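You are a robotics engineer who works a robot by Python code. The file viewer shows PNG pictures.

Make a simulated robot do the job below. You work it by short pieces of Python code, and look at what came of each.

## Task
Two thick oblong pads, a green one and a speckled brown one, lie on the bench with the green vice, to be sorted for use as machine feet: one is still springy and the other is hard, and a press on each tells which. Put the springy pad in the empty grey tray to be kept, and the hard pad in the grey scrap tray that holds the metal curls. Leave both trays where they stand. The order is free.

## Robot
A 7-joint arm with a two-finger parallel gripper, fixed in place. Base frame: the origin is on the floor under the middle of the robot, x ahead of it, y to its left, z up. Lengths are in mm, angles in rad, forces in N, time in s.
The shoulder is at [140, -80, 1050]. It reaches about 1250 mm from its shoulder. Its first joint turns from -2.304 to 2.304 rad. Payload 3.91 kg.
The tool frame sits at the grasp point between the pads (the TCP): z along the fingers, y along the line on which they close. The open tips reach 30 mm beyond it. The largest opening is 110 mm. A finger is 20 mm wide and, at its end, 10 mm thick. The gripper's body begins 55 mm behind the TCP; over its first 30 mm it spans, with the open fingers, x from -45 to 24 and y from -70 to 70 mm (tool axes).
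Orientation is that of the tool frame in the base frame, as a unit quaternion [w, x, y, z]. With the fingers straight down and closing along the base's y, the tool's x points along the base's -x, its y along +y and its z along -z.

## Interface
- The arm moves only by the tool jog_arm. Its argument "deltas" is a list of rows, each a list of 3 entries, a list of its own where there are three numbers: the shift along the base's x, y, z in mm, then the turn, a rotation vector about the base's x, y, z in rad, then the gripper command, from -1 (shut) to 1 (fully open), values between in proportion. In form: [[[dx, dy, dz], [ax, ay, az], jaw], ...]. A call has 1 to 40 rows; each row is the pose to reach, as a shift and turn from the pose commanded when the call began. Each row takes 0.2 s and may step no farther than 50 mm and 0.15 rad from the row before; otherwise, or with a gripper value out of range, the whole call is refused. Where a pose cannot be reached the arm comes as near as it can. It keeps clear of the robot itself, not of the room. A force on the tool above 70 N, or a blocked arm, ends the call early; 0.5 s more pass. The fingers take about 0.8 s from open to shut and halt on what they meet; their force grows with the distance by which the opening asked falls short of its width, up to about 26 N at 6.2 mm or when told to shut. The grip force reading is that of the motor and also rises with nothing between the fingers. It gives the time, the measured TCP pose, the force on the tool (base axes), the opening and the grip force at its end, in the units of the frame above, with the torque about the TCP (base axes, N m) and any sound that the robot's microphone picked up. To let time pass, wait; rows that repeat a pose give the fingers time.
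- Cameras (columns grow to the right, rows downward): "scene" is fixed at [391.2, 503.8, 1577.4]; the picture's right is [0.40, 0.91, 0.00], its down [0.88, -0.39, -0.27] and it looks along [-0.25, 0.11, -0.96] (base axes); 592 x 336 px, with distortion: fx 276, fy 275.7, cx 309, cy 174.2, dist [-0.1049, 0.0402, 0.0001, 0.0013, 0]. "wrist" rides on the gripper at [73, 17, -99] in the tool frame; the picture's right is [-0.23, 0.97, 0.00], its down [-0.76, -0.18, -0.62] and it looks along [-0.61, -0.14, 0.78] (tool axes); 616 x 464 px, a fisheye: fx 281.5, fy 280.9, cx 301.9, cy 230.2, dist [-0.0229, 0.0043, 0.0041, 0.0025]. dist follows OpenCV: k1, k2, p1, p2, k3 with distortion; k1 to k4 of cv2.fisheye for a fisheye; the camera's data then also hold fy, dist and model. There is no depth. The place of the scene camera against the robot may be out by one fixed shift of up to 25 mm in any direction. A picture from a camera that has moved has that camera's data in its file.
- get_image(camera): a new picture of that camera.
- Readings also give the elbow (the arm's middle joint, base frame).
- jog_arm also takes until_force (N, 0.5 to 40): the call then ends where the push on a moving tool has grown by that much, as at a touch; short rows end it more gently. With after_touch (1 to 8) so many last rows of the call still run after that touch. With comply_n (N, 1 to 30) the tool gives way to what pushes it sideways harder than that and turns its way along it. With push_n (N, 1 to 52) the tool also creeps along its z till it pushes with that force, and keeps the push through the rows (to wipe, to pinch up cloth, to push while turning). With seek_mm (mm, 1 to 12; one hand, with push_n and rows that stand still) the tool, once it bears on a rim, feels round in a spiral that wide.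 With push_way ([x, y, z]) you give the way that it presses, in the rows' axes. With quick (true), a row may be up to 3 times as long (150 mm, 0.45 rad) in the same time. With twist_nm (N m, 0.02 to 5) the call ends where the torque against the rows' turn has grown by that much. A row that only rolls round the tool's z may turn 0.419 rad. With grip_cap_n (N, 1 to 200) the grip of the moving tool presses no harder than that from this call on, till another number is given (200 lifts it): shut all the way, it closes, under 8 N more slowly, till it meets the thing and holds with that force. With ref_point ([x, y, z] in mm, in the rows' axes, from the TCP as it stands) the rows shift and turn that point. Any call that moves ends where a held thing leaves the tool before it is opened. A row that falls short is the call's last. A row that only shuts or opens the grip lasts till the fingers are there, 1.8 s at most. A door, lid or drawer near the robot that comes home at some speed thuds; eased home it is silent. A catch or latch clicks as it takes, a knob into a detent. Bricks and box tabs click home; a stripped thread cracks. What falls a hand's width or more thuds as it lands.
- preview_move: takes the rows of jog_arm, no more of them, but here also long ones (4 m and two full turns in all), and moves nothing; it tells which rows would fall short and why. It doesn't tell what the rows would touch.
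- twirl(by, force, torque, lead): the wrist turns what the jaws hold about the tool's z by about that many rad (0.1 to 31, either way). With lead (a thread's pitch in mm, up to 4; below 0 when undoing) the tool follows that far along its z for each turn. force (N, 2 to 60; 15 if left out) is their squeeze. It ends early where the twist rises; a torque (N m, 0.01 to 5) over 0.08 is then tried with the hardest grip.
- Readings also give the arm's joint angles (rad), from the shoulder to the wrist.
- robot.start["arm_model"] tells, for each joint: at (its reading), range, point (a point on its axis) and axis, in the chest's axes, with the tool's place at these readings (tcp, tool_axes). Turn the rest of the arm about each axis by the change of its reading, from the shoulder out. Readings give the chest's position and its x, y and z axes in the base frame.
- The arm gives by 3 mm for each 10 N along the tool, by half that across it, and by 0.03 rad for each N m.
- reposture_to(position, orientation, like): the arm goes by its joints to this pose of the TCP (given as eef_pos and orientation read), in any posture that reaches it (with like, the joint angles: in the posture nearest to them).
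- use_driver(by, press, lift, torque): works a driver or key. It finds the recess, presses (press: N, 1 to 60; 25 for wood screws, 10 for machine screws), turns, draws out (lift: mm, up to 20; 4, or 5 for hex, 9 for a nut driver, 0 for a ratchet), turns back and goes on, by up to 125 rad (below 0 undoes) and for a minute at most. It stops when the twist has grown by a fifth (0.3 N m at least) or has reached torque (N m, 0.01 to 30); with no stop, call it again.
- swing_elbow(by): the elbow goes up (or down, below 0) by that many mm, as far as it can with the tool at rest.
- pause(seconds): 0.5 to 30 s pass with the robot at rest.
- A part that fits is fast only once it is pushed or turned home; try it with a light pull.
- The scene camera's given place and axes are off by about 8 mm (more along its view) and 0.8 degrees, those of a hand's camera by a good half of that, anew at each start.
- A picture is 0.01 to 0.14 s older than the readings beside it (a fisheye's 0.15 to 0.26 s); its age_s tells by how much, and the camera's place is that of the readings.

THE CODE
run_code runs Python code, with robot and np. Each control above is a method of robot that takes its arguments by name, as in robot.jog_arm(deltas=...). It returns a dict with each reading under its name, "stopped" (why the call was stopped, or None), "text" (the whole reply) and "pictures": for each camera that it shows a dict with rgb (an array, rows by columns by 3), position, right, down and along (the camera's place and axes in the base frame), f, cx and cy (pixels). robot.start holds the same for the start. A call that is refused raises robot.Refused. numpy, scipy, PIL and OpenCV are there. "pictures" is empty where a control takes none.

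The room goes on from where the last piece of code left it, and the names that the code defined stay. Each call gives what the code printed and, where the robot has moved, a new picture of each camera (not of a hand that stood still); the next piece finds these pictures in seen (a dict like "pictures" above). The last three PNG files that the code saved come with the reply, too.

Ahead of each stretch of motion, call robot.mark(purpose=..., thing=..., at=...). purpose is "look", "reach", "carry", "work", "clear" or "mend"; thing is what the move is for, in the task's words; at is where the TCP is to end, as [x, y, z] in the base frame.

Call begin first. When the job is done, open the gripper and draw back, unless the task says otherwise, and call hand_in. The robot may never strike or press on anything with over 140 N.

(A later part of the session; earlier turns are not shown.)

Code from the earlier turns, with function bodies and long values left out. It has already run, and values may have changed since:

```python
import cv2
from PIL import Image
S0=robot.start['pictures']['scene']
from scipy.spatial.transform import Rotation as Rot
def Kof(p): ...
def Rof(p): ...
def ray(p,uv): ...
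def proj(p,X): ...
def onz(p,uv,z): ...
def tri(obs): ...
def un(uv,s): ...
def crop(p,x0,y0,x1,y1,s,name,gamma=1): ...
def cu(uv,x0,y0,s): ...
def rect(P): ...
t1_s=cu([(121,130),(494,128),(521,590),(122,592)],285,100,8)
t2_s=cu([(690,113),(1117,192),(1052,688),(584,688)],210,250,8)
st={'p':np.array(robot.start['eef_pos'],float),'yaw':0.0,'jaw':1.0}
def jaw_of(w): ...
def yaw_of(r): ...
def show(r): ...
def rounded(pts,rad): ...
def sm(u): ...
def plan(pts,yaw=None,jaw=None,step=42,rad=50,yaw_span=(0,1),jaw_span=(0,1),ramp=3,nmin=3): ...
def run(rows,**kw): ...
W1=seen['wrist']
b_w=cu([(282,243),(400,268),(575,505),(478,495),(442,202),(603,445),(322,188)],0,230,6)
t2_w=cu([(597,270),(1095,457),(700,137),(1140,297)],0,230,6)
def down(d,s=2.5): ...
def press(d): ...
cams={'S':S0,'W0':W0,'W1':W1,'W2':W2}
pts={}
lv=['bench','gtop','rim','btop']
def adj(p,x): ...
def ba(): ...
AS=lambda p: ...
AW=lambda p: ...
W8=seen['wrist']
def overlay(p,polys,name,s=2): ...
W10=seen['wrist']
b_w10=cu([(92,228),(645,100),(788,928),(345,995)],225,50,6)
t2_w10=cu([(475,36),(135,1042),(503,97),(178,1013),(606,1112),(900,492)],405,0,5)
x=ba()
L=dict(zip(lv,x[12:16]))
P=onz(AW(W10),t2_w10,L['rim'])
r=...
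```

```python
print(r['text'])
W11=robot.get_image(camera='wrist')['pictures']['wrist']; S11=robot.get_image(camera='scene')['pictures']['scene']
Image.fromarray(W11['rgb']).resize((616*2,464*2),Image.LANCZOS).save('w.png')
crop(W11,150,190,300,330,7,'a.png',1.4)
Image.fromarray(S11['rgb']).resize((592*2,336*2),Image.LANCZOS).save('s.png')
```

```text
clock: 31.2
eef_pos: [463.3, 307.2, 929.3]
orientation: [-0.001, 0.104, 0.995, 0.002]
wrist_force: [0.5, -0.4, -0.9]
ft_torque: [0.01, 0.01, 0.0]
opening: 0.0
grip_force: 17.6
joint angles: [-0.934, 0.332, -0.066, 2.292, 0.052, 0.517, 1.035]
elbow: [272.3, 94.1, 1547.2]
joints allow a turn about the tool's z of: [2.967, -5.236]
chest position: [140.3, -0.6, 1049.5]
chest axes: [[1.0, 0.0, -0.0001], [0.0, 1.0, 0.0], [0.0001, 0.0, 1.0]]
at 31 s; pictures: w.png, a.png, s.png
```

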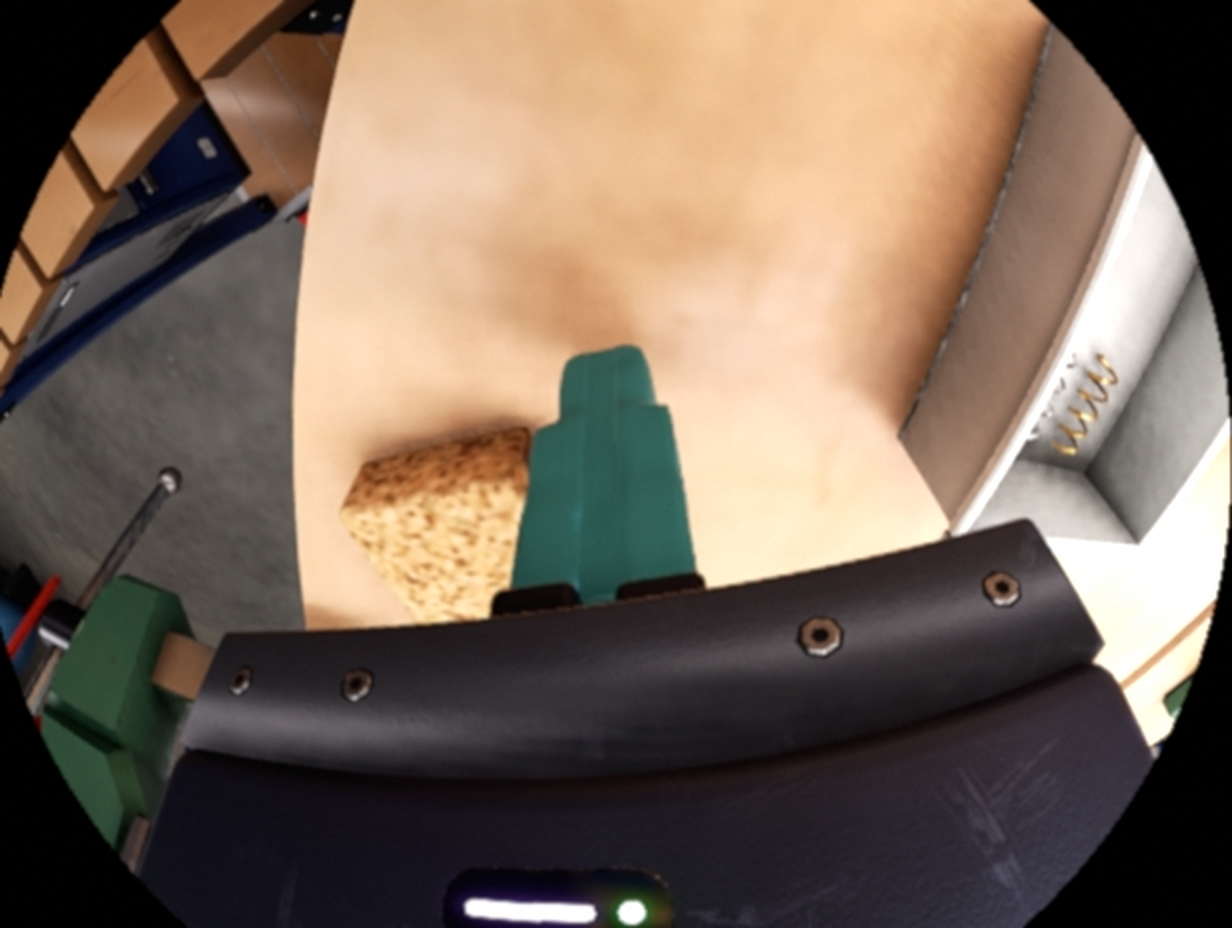

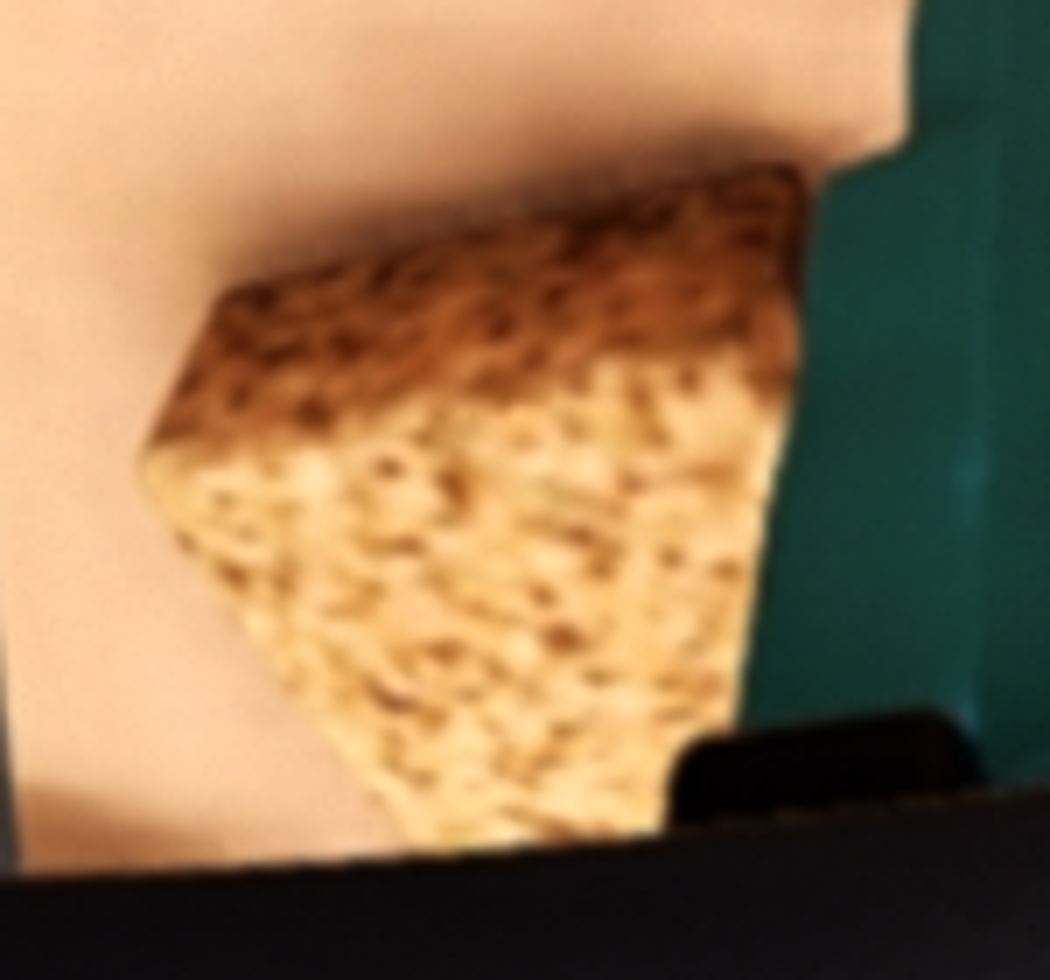

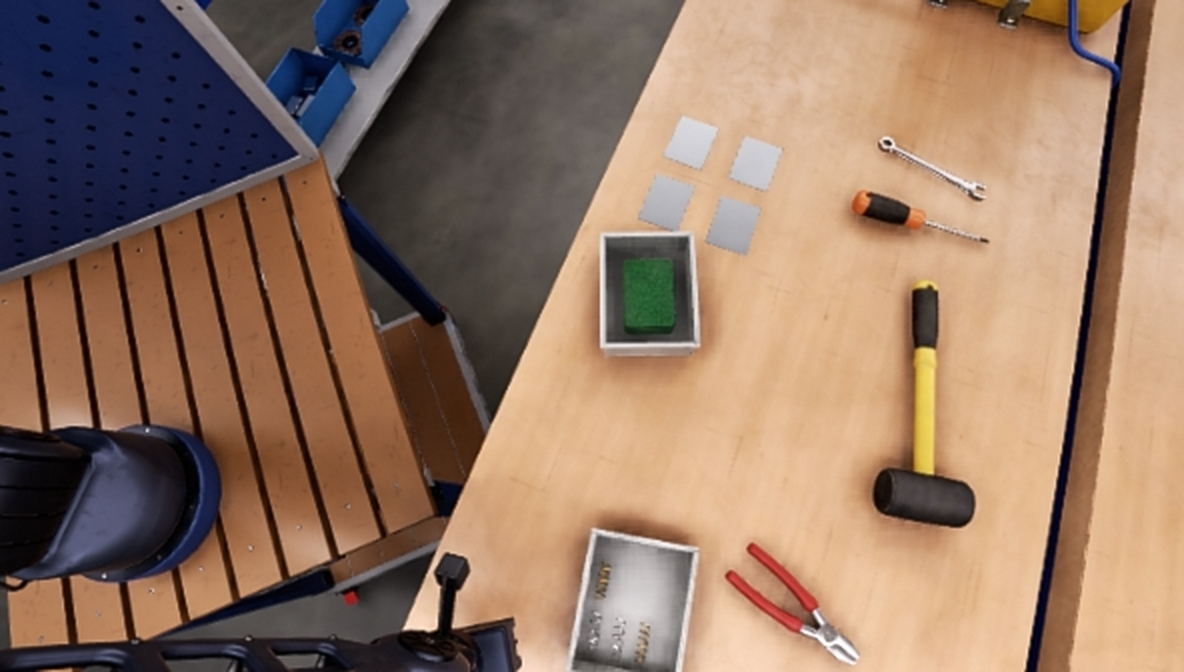

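```python
f11=cu([(135,465),(752,345),(388,465),(565,635),(672,556),(722,570),(545,597),(385,697),(445,652),(688,378)],150,190,7)
f10=cu([(92,228),(645,100),(332,200),(438,380),(548,290),(595,303),(432,335),(268,466),(325,412),(595,120)],225,50,6)
A=onz(AW(W10),f10,911)[:,:2];B=onz(AW(W11),f11,911)[:,:2]
a=A-A.mean(0);b=B-B.mean(0)
th=np.arctan2((a[:,0]*b[:,1]-a[:,1]*b[:,0]).sum(),(a*b).sum());R2=np.array([[np.cos(th),-np.sin(th)],[np.sin(th),np.cos(th)]])
print('turn',np.degrees(th),'resid',np.linalg.norm(a@R2.T-b,axis=1),'scale',np.linalg.norm(b)/np.linalg.norm(a))
bc=(np.array([463.5,307])-A.mean(0))@R2.T+B.mean(0);print('centre',bc)
BP=(onz(AW(W10),b_w10,911)[:,:2]-A.mean(0))@R2.T+B.mean(0);print(BP)
print('bottom',onz(AW(W11),cu([(222,292),(800,160)],150,190,7),883.5))
print('vice base',onz(AW(W10),[(196,272),(252,286)],883.5),onz(AW(W1),cu([(360,497),(615,635)],0,230,6),883.5))
crop(W10,0,195,270,400,5,'a.png',0.7)
crop(W1,0,230,130,410,6,'b.png',0.7)
```

```text
turn 0.6029686511154055 resid [1.43 1.15 0.48 0.47 0.35 1.21 0.58 0.57 0.85 0.53] scale 0.9933593863147606
centre [523.72 232.09]
[[464.3  212.97]
 [476.96 272.99]
 [583.54 250.63]
 [569.01 192.08]]
bottom [[465.54 212.17 883.5 ]
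 [477.54 273.19 883.5 ]]
vice base [[552.35 126.03 883.5 ]
 [599.64 176.13 883.5 ]] [[557.63 114.31 883.5 ]
 [642.66 206.29 883.5 ]]
at 31 s; pictures: a.png, b.png
```

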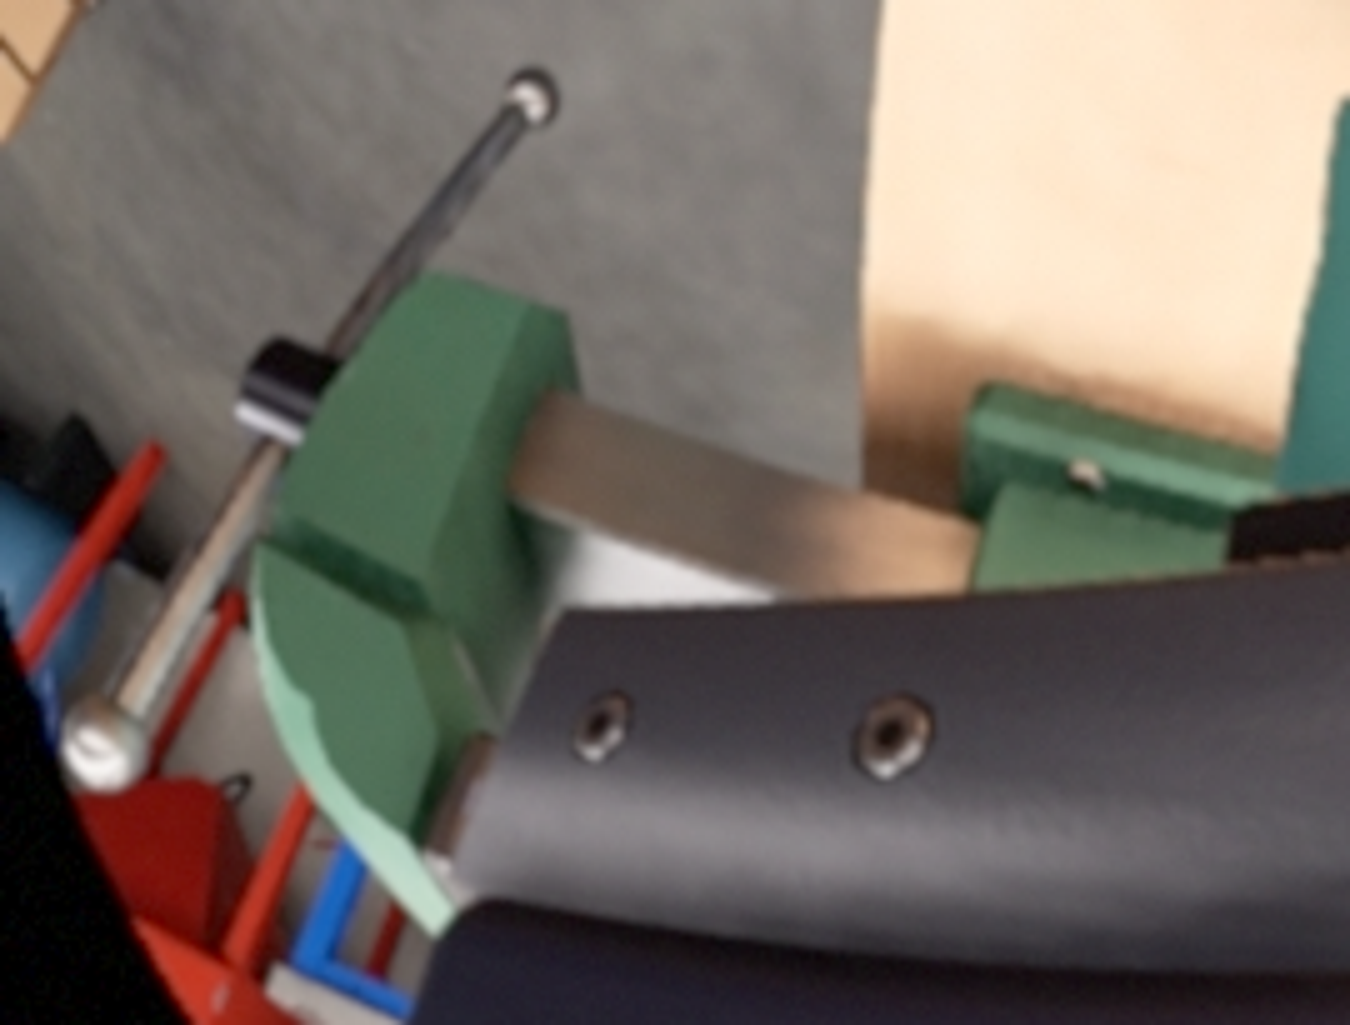

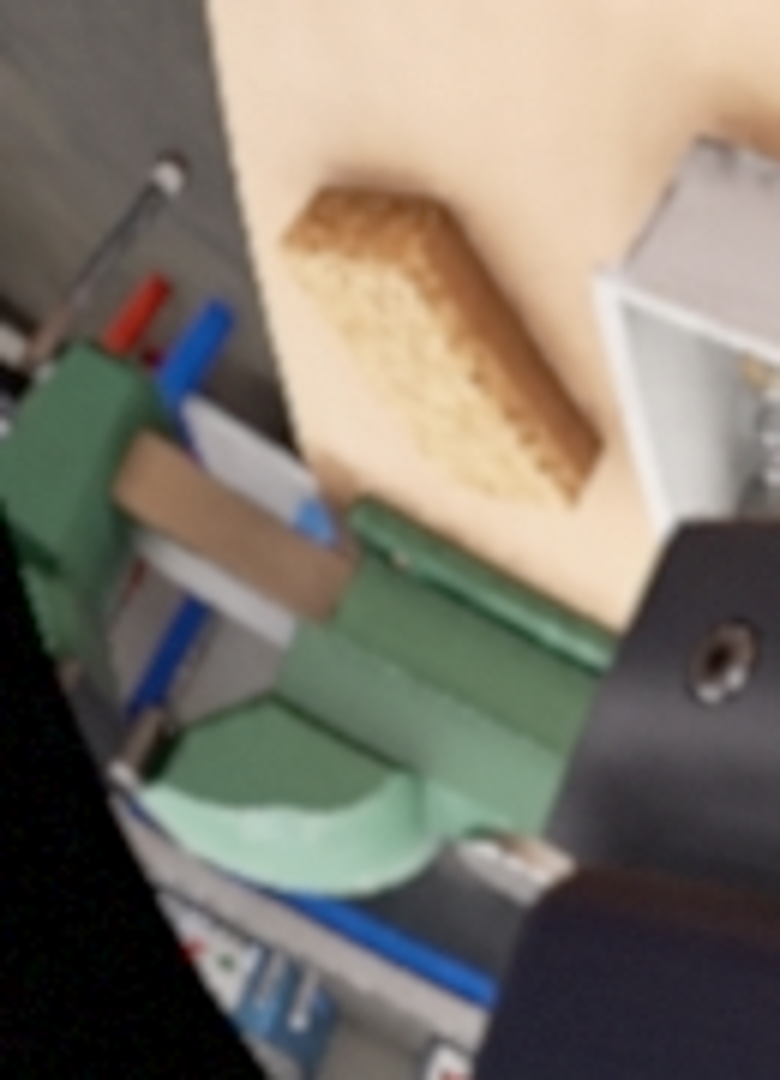

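```python
n=np.array([0.724,-0.690]);u=np.array([0.690,0.724])
for nm,obs in {'ball':[(W10,cu((533,97),0,195,5)),(W11,un((168,480),2)),(W1,cu((167,174),0,230,6))],
 'slide corner':[(W10,cu((508,490),0,195,5)),(W11,un((151,682),2)),(W1,cu((113,490),0,230,6))],
 'slide/body':[(W10,cu((978,522),0,195,5)),(W1,cu((358,562),0,230,6))],
 'bolt':[(W10,cu((1085,472),0,195,5)),(W1,cu((400,558),0,230,6))],
 'front jaw low':[(W10,cu((405,622),0,195,5)),(W11,un((101,768),2)),(W1,cu((25,575),0,230,6))],
 'front jaw top':[(W10,cu((432,858),0,195,5)),(W11,un((128,868),2))]}.items():
    X,e=tri([(AW(p),uv) for p,uv in obs]);print(nm,X,e,'n',round((X[:2]-bc)@n),'u',round((X[:2]-bc)@u))
c=AW(W1)
for d in ray(c,cu([(120,772),(275,700),(400,775)],0,230,6)):
    for dn in (85,100):
        t=(dn-(c['position'][:2]-bc)@n)/(d[:2]@n);X=c['position']+t*d;print(dn,X,'u',round((X[:2]-bc)@u))
crop(S0,175,0,285,80,9,'a.png',0.6)
```

```text
ball [450.75 -37.56 788.42] [0.9, 1.6, 1.4] n 133 u -246
slide corner [495.23  28.14 936.12] [0.3, 0.4, 0.7] n 120 u -167
slide/body [571.3  115.65 906.67] [0.7, 0.7] n 115 u -51
bolt [568.91 150.72 903.92] [0.3, 0.3] n 89 u -28
front jaw low [474.36  66.9  997.02] [2.2, 3.4, 5.4] n 78 u -154
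front jaw top [ 504.53   64.43 1033.33] [1.6, 1.6] n 102 u -135
85 [ 523.95  109.15 1039.38] u -89
100 [ 530.43   94.21 1037.48] u -95
85 [553.36 140.   982.82] u -46
100 [560.5  125.76 979.63] u -52
85 [592.9  181.49 984.02] u 11
100 [600.95 168.2  980.87] u 7
at 31 s; pictures: a.png
```

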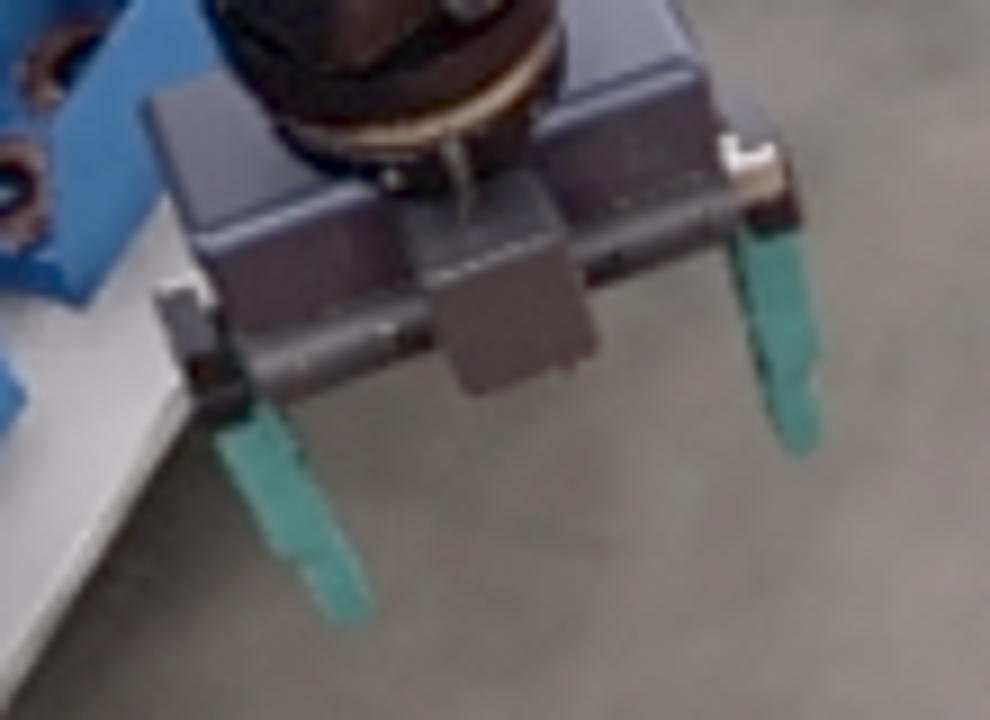

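```python
robot.mark(purpose='mend',thing='speckled brown pad',at=[522,232.5,954])
r=run(plan([[463.5,307,975],[522,232.5,975],[522,232.5,954]],yaw=np.radians(-11.9),step=25,rad=25,ramp=2))
```

```text
{'stopped': None, 'clock': 33.3, 'eef_pos': [521.7, 232.5, 954.9], 'wrist_force': [-0.8, 1.3, 0.2], 'ft_torque': [0.01, 0.02, 0.04], 'opening': 0.0, 'grip_force': 17.7} yaw -11.9
at 33 s; pictures: scene, wrist
```

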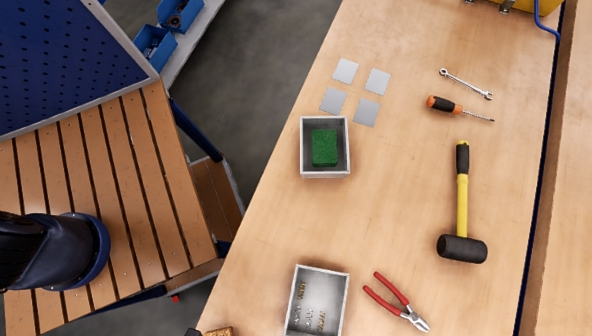

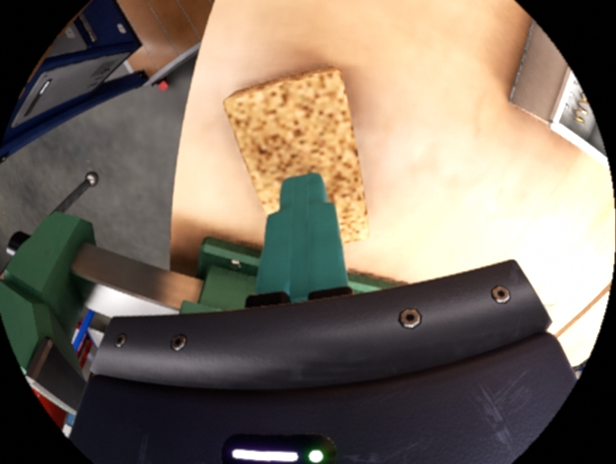

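```python
W12=seen['wrist']
overlay(AW(W12),[np.c_[BP,[911]*4]],'a.png')
robot.mark(purpose='reach',thing='speckled brown pad',at=[522,232.5,941])
r=run(down(24,2.0),until_force=3)
if r['stopped']:
    robot.mark(purpose='work',thing='speckled brown pad',at=[522,232.5,float(st['p'][2]-5)])
    r=run(press(5)); print(r['text'])
```

```text
{'stopped': "stopped in row 10: the force on the tool changed by as much as was asked; the commanded pose now lies on the row's line, as far along as the tool got", 'clock': 35.8, 'eef_pos': [522.0, 231.8, 940.4], 'wrist_force': [-0.5, -0.2, 1.3], 'ft_torque': [-0.02, 0.0, -0.03], 'opening': 0.0, 'grip_force': 17.5} yaw -11.9
{'stopped': None, 'clock': 36.8, 'eef_pos': [522.0, 231.9, 940.4], 'wrist_force': [-2.9, -0.9, 13.8], 'ft_torque': [-0.08, -0.02, 0.07], 'opening': 0.0, 'grip_force': 18.0} yaw -11.9
clock: 36.8
eef_pos: [522.0, 231.9, 940.4]
orientation: [0.0, 0.104, 0.995, 0.001]
wrist_force: [-2.9, -0.9, 13.8]
mean force: [-1.65, -0.94, 15.24]
ft_torque: [-0.08, -0.02, 0.07]
opening: 0.0
grip_force: 18.0
joint angles: [-0.803, 0.304, -0.131, 2.311, 0.084, 0.531, 0.815]
elbow: [287.9, 61.7, 1553.8]
joints allow a turn about the tool's z of: [3.142, -5.061]
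chest position: [140.1, -0.7, 1049.5]
chest axes: [[1.0, 0.0, 0.0002], [0.0, 1.0, 0.0001], [-0.0002, -0.0001, 1.0]]
at 37 s; pictures: scene, wrist, a.png
```

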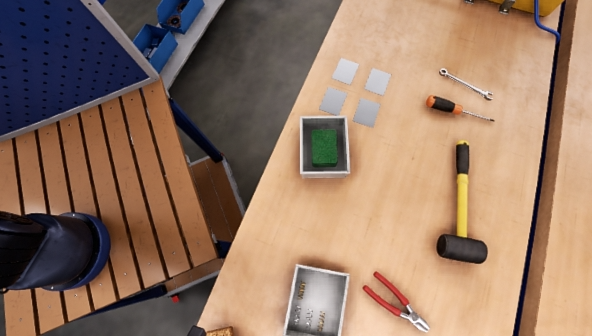

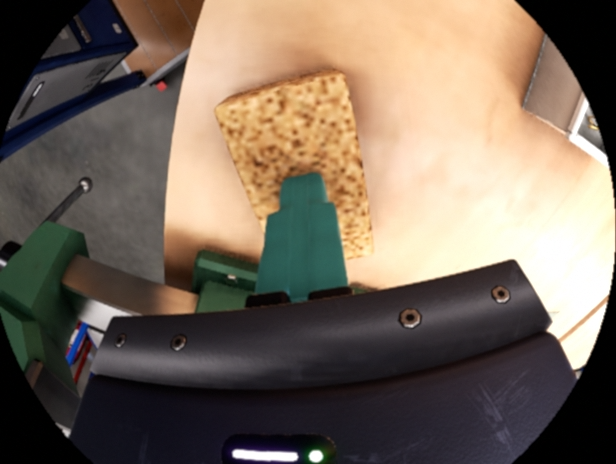

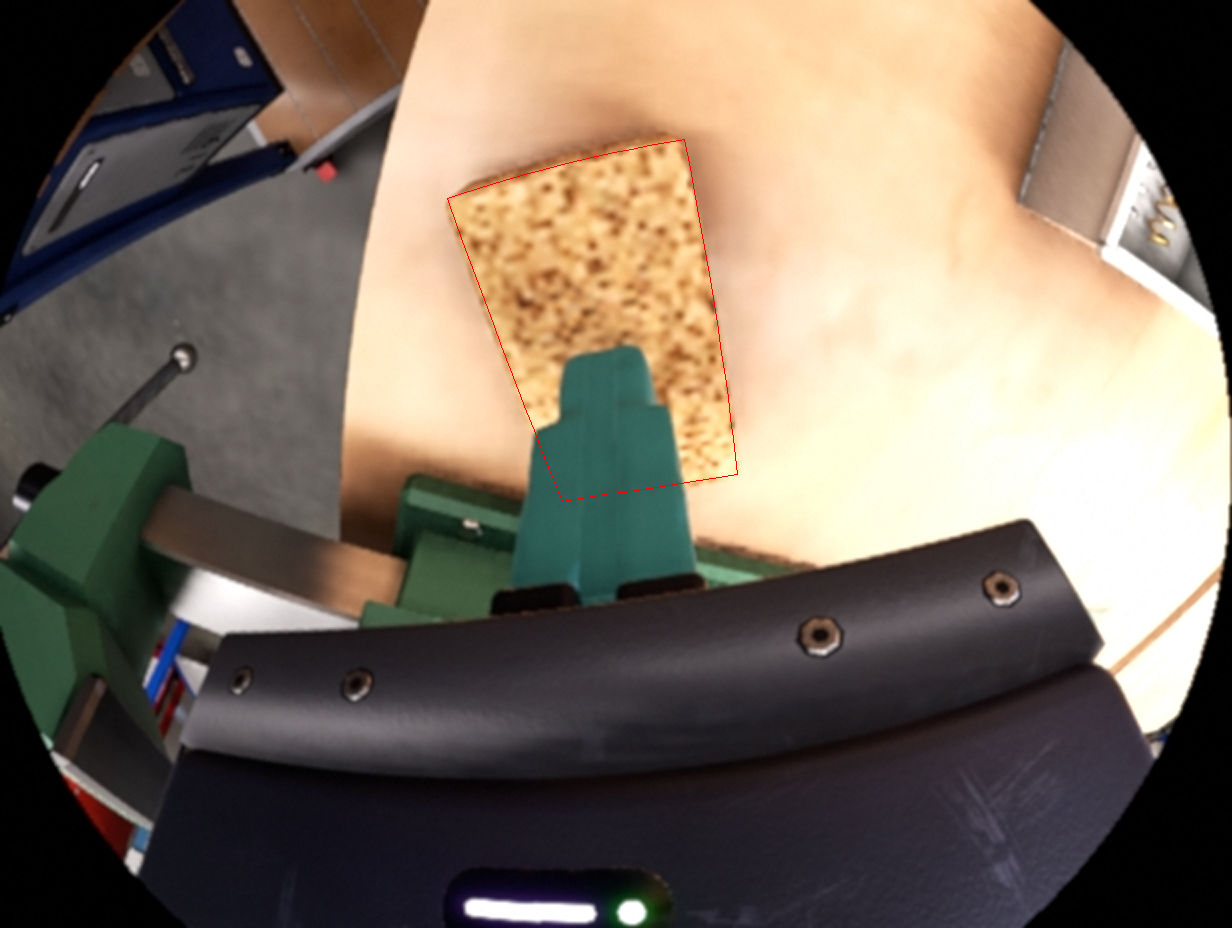

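```python
robot.mark(purpose='reach',thing='speckled brown pad (hard)',at=[523.5,232.3,923])
r=run(plan([[523,232.3,958]],jaw=jaw_of(85),jaw_span=(0.35,0.7),nmin=5,ramp=1))
W13=robot.get_image(camera='wrist')['pictures']['wrist']
def top(p,c,z,h=25):
    g=np.stack(np.meshgrid(np.arange(-45,10.),np.arange(-h,h+1.)),-1).reshape(-1,2)@Rot.from_rotvec([0,0,st['yaw']]).as_matrix()[:2,:2].T+c
    uv=proj(AW(p),np.c_[g,np.full(len(g),z)]).astype(np.float32).reshape(2*h+1,-1,2)
    return cv2.remap(p['rgb'],uv[...,0],uv[...,1],cv2.INTER_LINEAR)[:,:35,1].astype(float).ravel()
cc=np.corrcoef(top(W12,bc,910.4),top(W13,bc,910.4))[0,1];print('same place',cc)
if r['opening']>80 and cc>0.4:
    r=run(plan([[523.5,232.3,923]],step=14,ramp=2))
```

```text
{'stopped': None, 'clock': 38.2, 'eef_pos': [523.1, 232.9, 957.0], 'wrist_force': [1.2, 0.6, 0.8], 'ft_torque': [-0.01, 0.0, 0.05], 'opening': 85.4, 'grip_force': 0.1} yaw -12.1
same place 0.7029848828059249
{'stopped': None, 'clock': 39.5, 'eef_pos': [523.5, 231.6, 923.3], 'wrist_force': [-0.1, 0.8, 1.0], 'ft_torque': [0.01, 0.02, -0.01], 'opening': 85.4, 'grip_force': 0.0} yaw -12.1
at 39 s; pictures: scene, wrist
```

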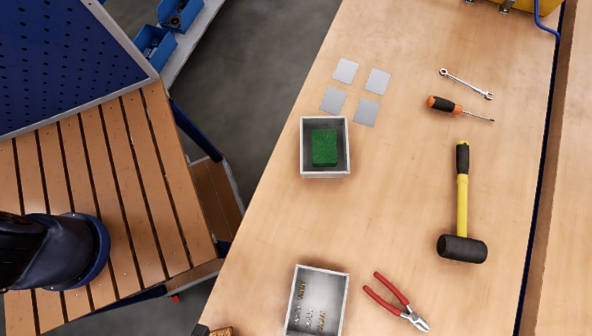

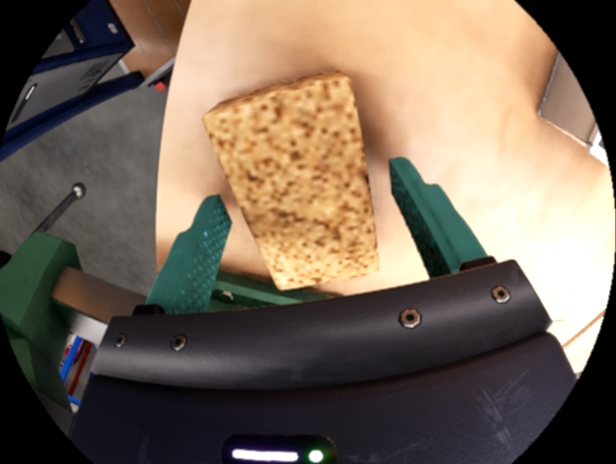

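```python
W14=seen['wrist']
r=run([[[0,0,0],[0,0,0],-1]])
bw=r['opening']
if 52<bw<68:
    robot.mark(purpose='carry',thing='speckled brown pad (hard)',at=[504,473.3,928])
    r=run(plan([[522,235,1012],[504,473.3,998]],yaw=np.radians(-34.2),step=38,rad=50,yaw_span=(0.25,1)))
```

```text
{'stopped': None, 'clock': 40.7, 'eef_pos': [523.6, 231.5, 923.1], 'wrist_force': [-0.1, 0.9, 0.4], 'ft_torque': [0.0, -0.04, 0.03], 'opening': 61.1, 'grip_force': 26.0} yaw -12.1
{'stopped': None, 'clock': 43.7, 'eef_pos': [503.3, 473.5, 995.6], 'wrist_force': [0.5, -0.6, -0.8], 'ft_torque': [0.01, 0.0, 0.01], 'opening': 61.1, 'grip_force': 26.2} yaw -34.1
at 44 s; pictures: scene, wrist
```

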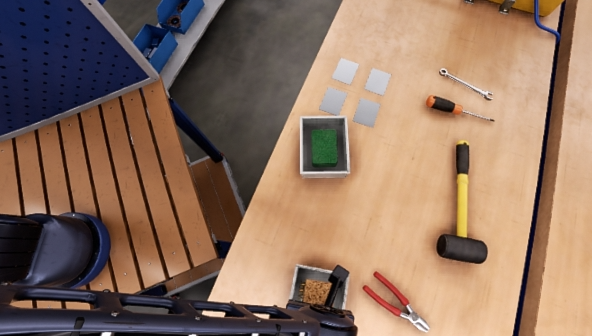

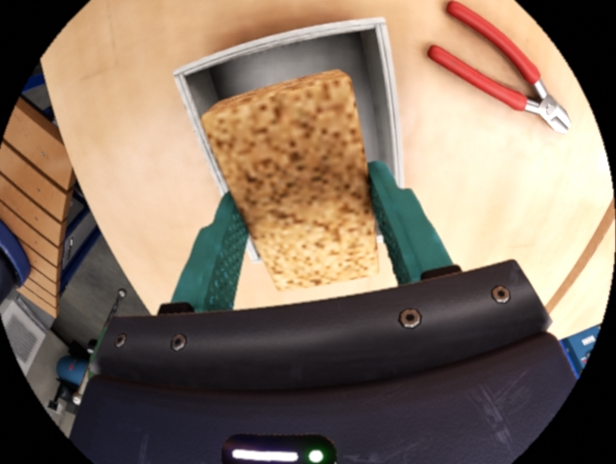

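```python
W15=seen['wrist']
E=onz(AW(W15),[(173,71),(386,17)],L['rim']); e=(E[1]-E[0])/np.linalg.norm(E[1]-E[0])
tc=E.mean(0)+77.9*np.array([e[1],-e[0],0]);print(E,tc,np.degrees(np.arctan2(-e[0],e[1])))
if np.linalg.norm(tc[:2]-[504,473.3])<4:
    tx,ty=(tc[:2]+[504,473.3])/2
    robot.mark(purpose='carry',thing='speckled brown pad (hard)',at=[float(tx),float(ty),928])
    r=run(plan([[tx,ty,945]],step=20,ramp=2))
    if not r['stopped']: r=run(down(24,2.0),until_force=3)
```

```text
[[404.7  467.01 933.71]
 [473.42 568.51 933.71]] [503.57 474.09 933.71] -34.0984732173624
{'stopped': None, 'clock': 44.8, 'eef_pos': [504.6, 474.2, 945.9], 'wrist_force': [-0.2, 0.3, -0.6], 'ft_torque': [0.0, 0.0, -0.02], 'opening': 61.1, 'grip_force': 25.8} yaw -34.1
{'stopped': "stopped in row 5: the force on the tool changed by as much as was asked; the commanded pose now lies on the row's line, as far along as the tool got", 'clock': 46.3, 'eef_pos': [503.5, 475.0, 939.0], 'wrist_force': [-0.9, -0.1, 2.1], 'ft_torque': [-0.02, -0.05, 0.0], 'opening': 61.1, 'grip_force': 26.2} yaw -34.1
at 46 s; pictures: scene, wrist
```

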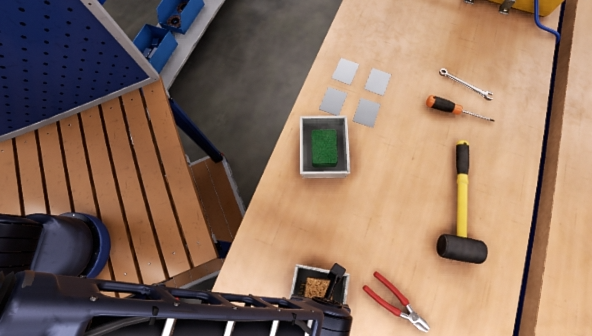

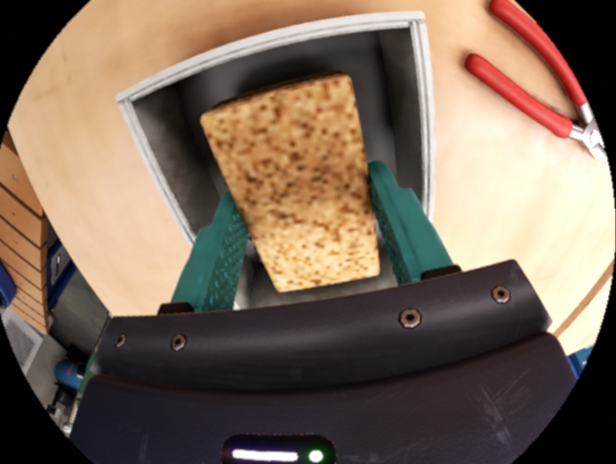

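```python
Rt=Rot.from_rotvec([0,0,np.radians(-34.1)]).as_matrix()
cs=cu([(745,250),(715,400),(712,445),(690,595),(805,470),(785,635),(900,490),(880,650)],210,250,8)
print((onz(AS(S0),cs,893)-[503.5,475,0])@Rt)
for a,b in [(cs[6],(478,715)),(cs[7],(420,922)),(cs[4],(368,665))]:
    X,e=tri([(AS(S0),a),(AW(W10),cu(b,405,0,5))]);print((X-[503.5,475,0])@Rt,e)
crop(seen['wrist'],100,0,470,320,3,'a.png',0.6)
```

```text
[[-38.56 -39.59 893.  ]
 [  4.66 -40.61 893.  ]
 [ 17.15 -39.19 893.  ]
 [ 58.91 -37.93 893.  ]
 [ 19.11 -11.36 893.  ]
 [ 64.66  -9.13 893.  ]
 [ 19.7   16.7  893.  ]
 [ 63.83  18.36 893.  ]]
[ 20.97  17.16 886.99] [0.1, 0.1]
[ 62.98  18.26 894.83] [0.4, 0.4]
[ 20.5  -11.1  885.07] [0.1, 0.1]
at 46 s; pictures: a.png
```

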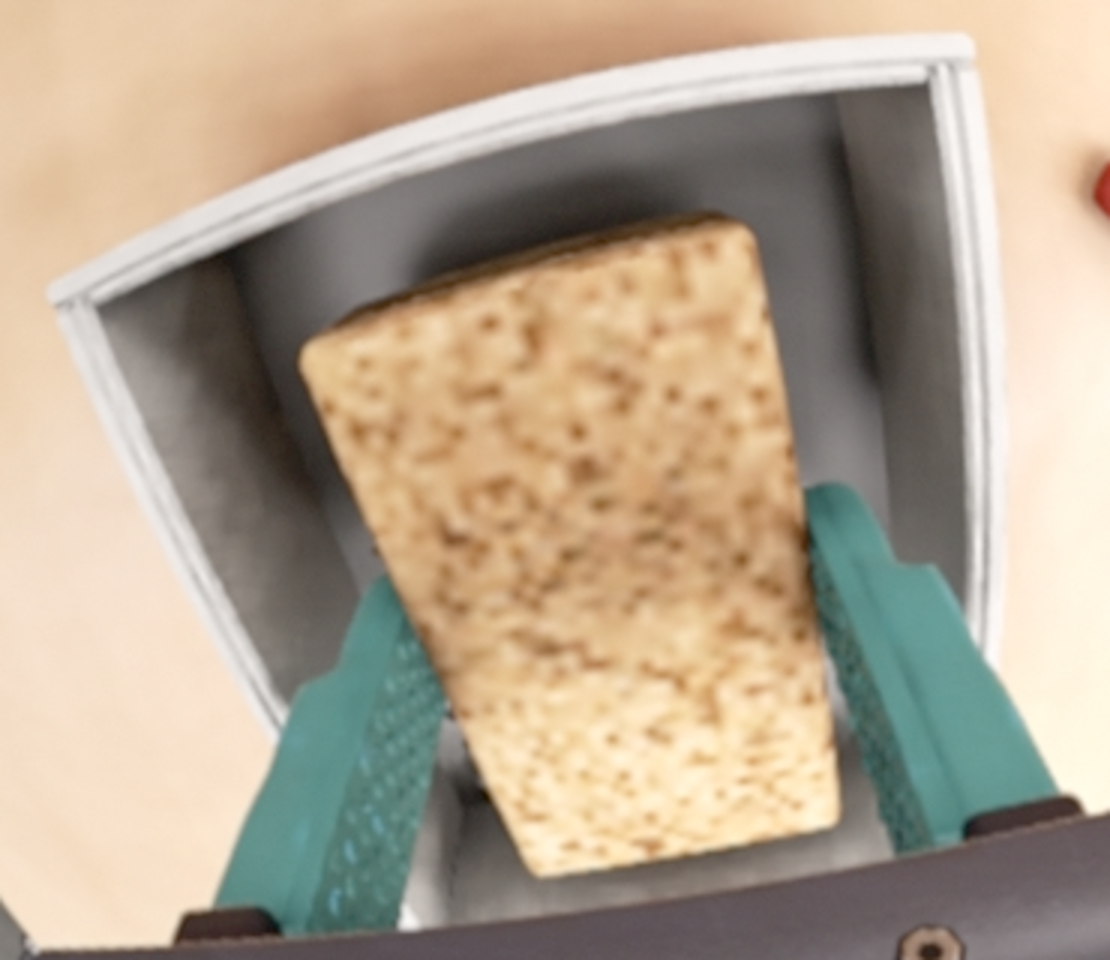

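```python
robot.mark(purpose='clear',thing='speckled brown pad (hard)',at=[503.5,474.5,1070])
r=run([[[0,0,0],[0,0,0],jaw_of(70)]])
if not r['stopped'] and r['opening']>66:
    r=run(plan([[503.5,474.5,1070]],step=32,ramp=3))
```

```text
{'stopped': None, 'clock': 47.1, 'eef_pos': [503.6, 474.2, 938.6], 'wrist_force': [0.6, -0.7, 0.8], 'ft_torque': [0.03, 0.03, -0.01], 'opening': 70.2, 'grip_force': 0.0} yaw -34.1
{'stopped': None, 'clock': 49.1, 'eef_pos': [502.5, 473.6, 1069.6], 'wrist_force': [-0.4, 0.5, 0.2], 'ft_torque': [0.04, 0.02, 0.01], 'opening': 70.2, 'grip_force': 0.1} yaw -34.1
at 49 s; pictures: scene, wrist
```

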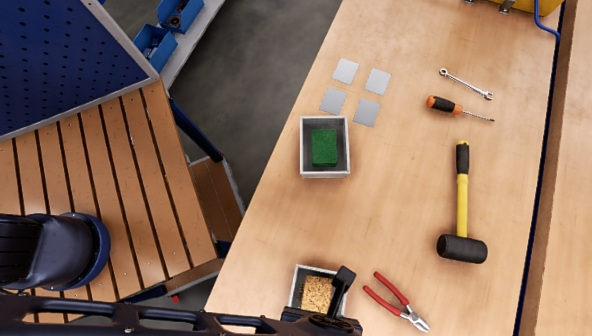

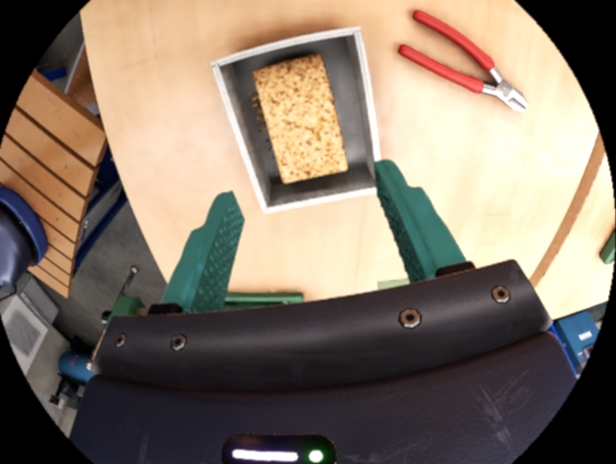

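```python
Sf=robot.get_image(camera='scene')['pictures']['scene']; Wf=robot.get_image(camera='wrist')['pictures']['wrist']
Image.fromarray(np.hstack([S0['rgb'][30:,260:540],Sf['rgb'][30:,260:540]])).resize((560*3,306*3),Image.LANCZOS).save('s.png')
crop(Wf,190,10,400,230,5,'a.png')
rect(onz(AW(Wf),[(211,63),(360,27),(381,192),(265,213)],L['rim']))
```

```text
[[406.01 468.63 933.71]
 [474.14 569.06 933.71]
 [601.21 479.13 933.71]
 [534.22 382.64 933.71]] centre [503.9  474.86 933.71] len [np.float64(121.4), np.float64(155.7), np.float64(117.5), np.float64(154.4)] ang [np.float64(55.8), np.float64(-35.3), np.float64(-124.8), np.float64(146.1)]
at 49 s; pictures: s.png, a.png
```

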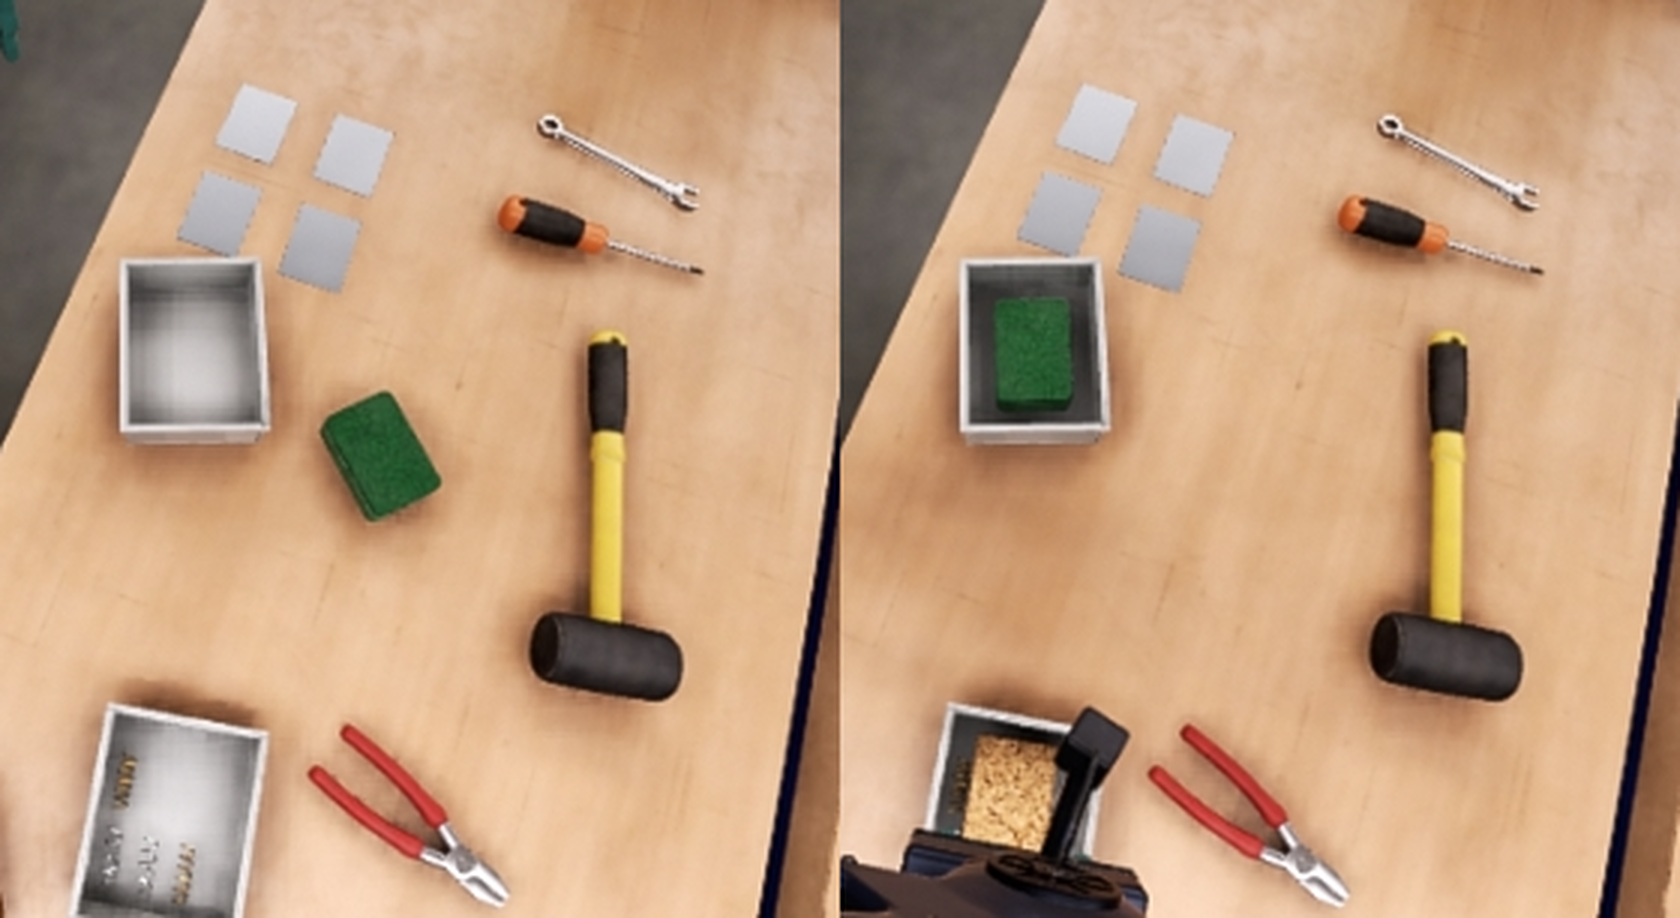

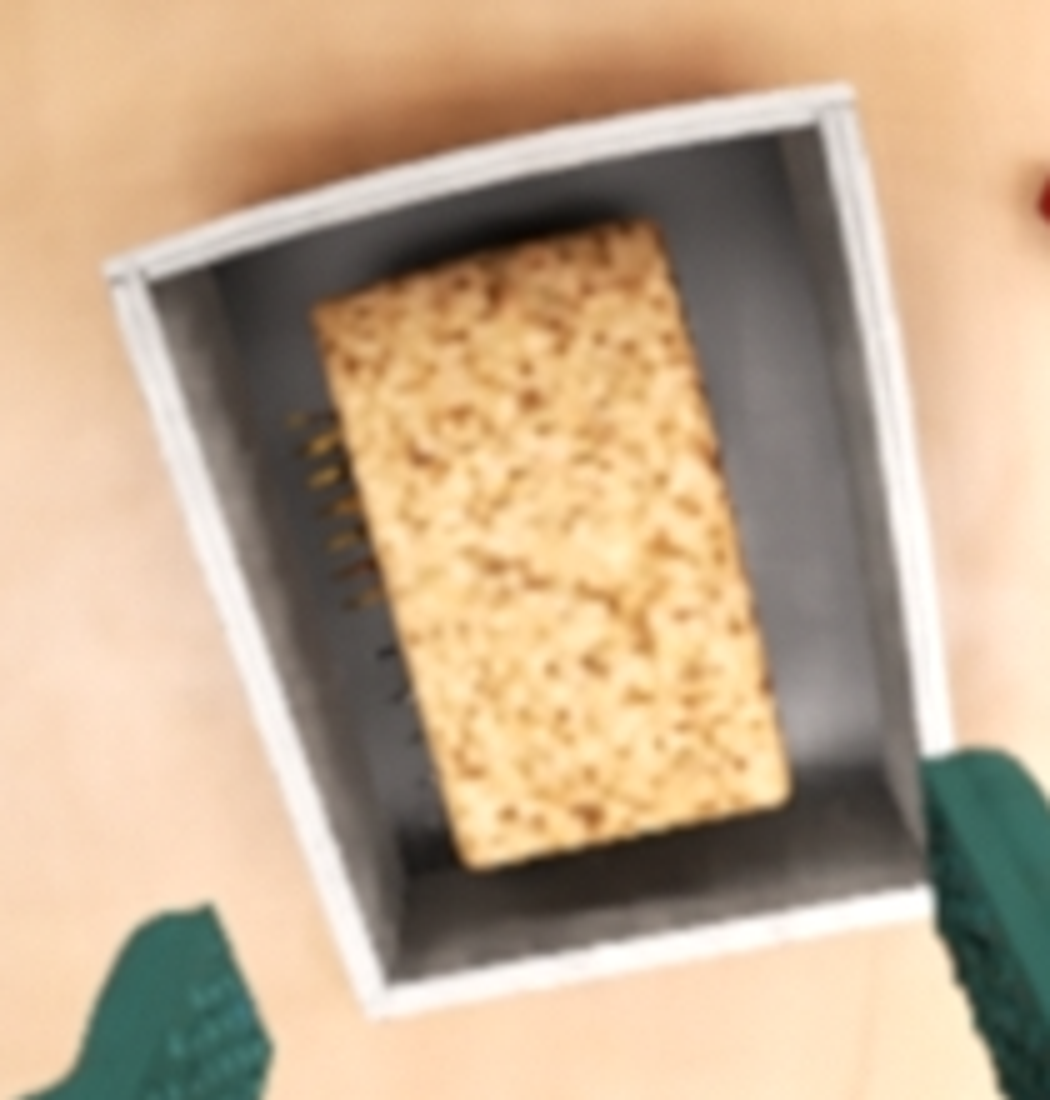

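Request:
hand_in()

```text
Handed in.
```

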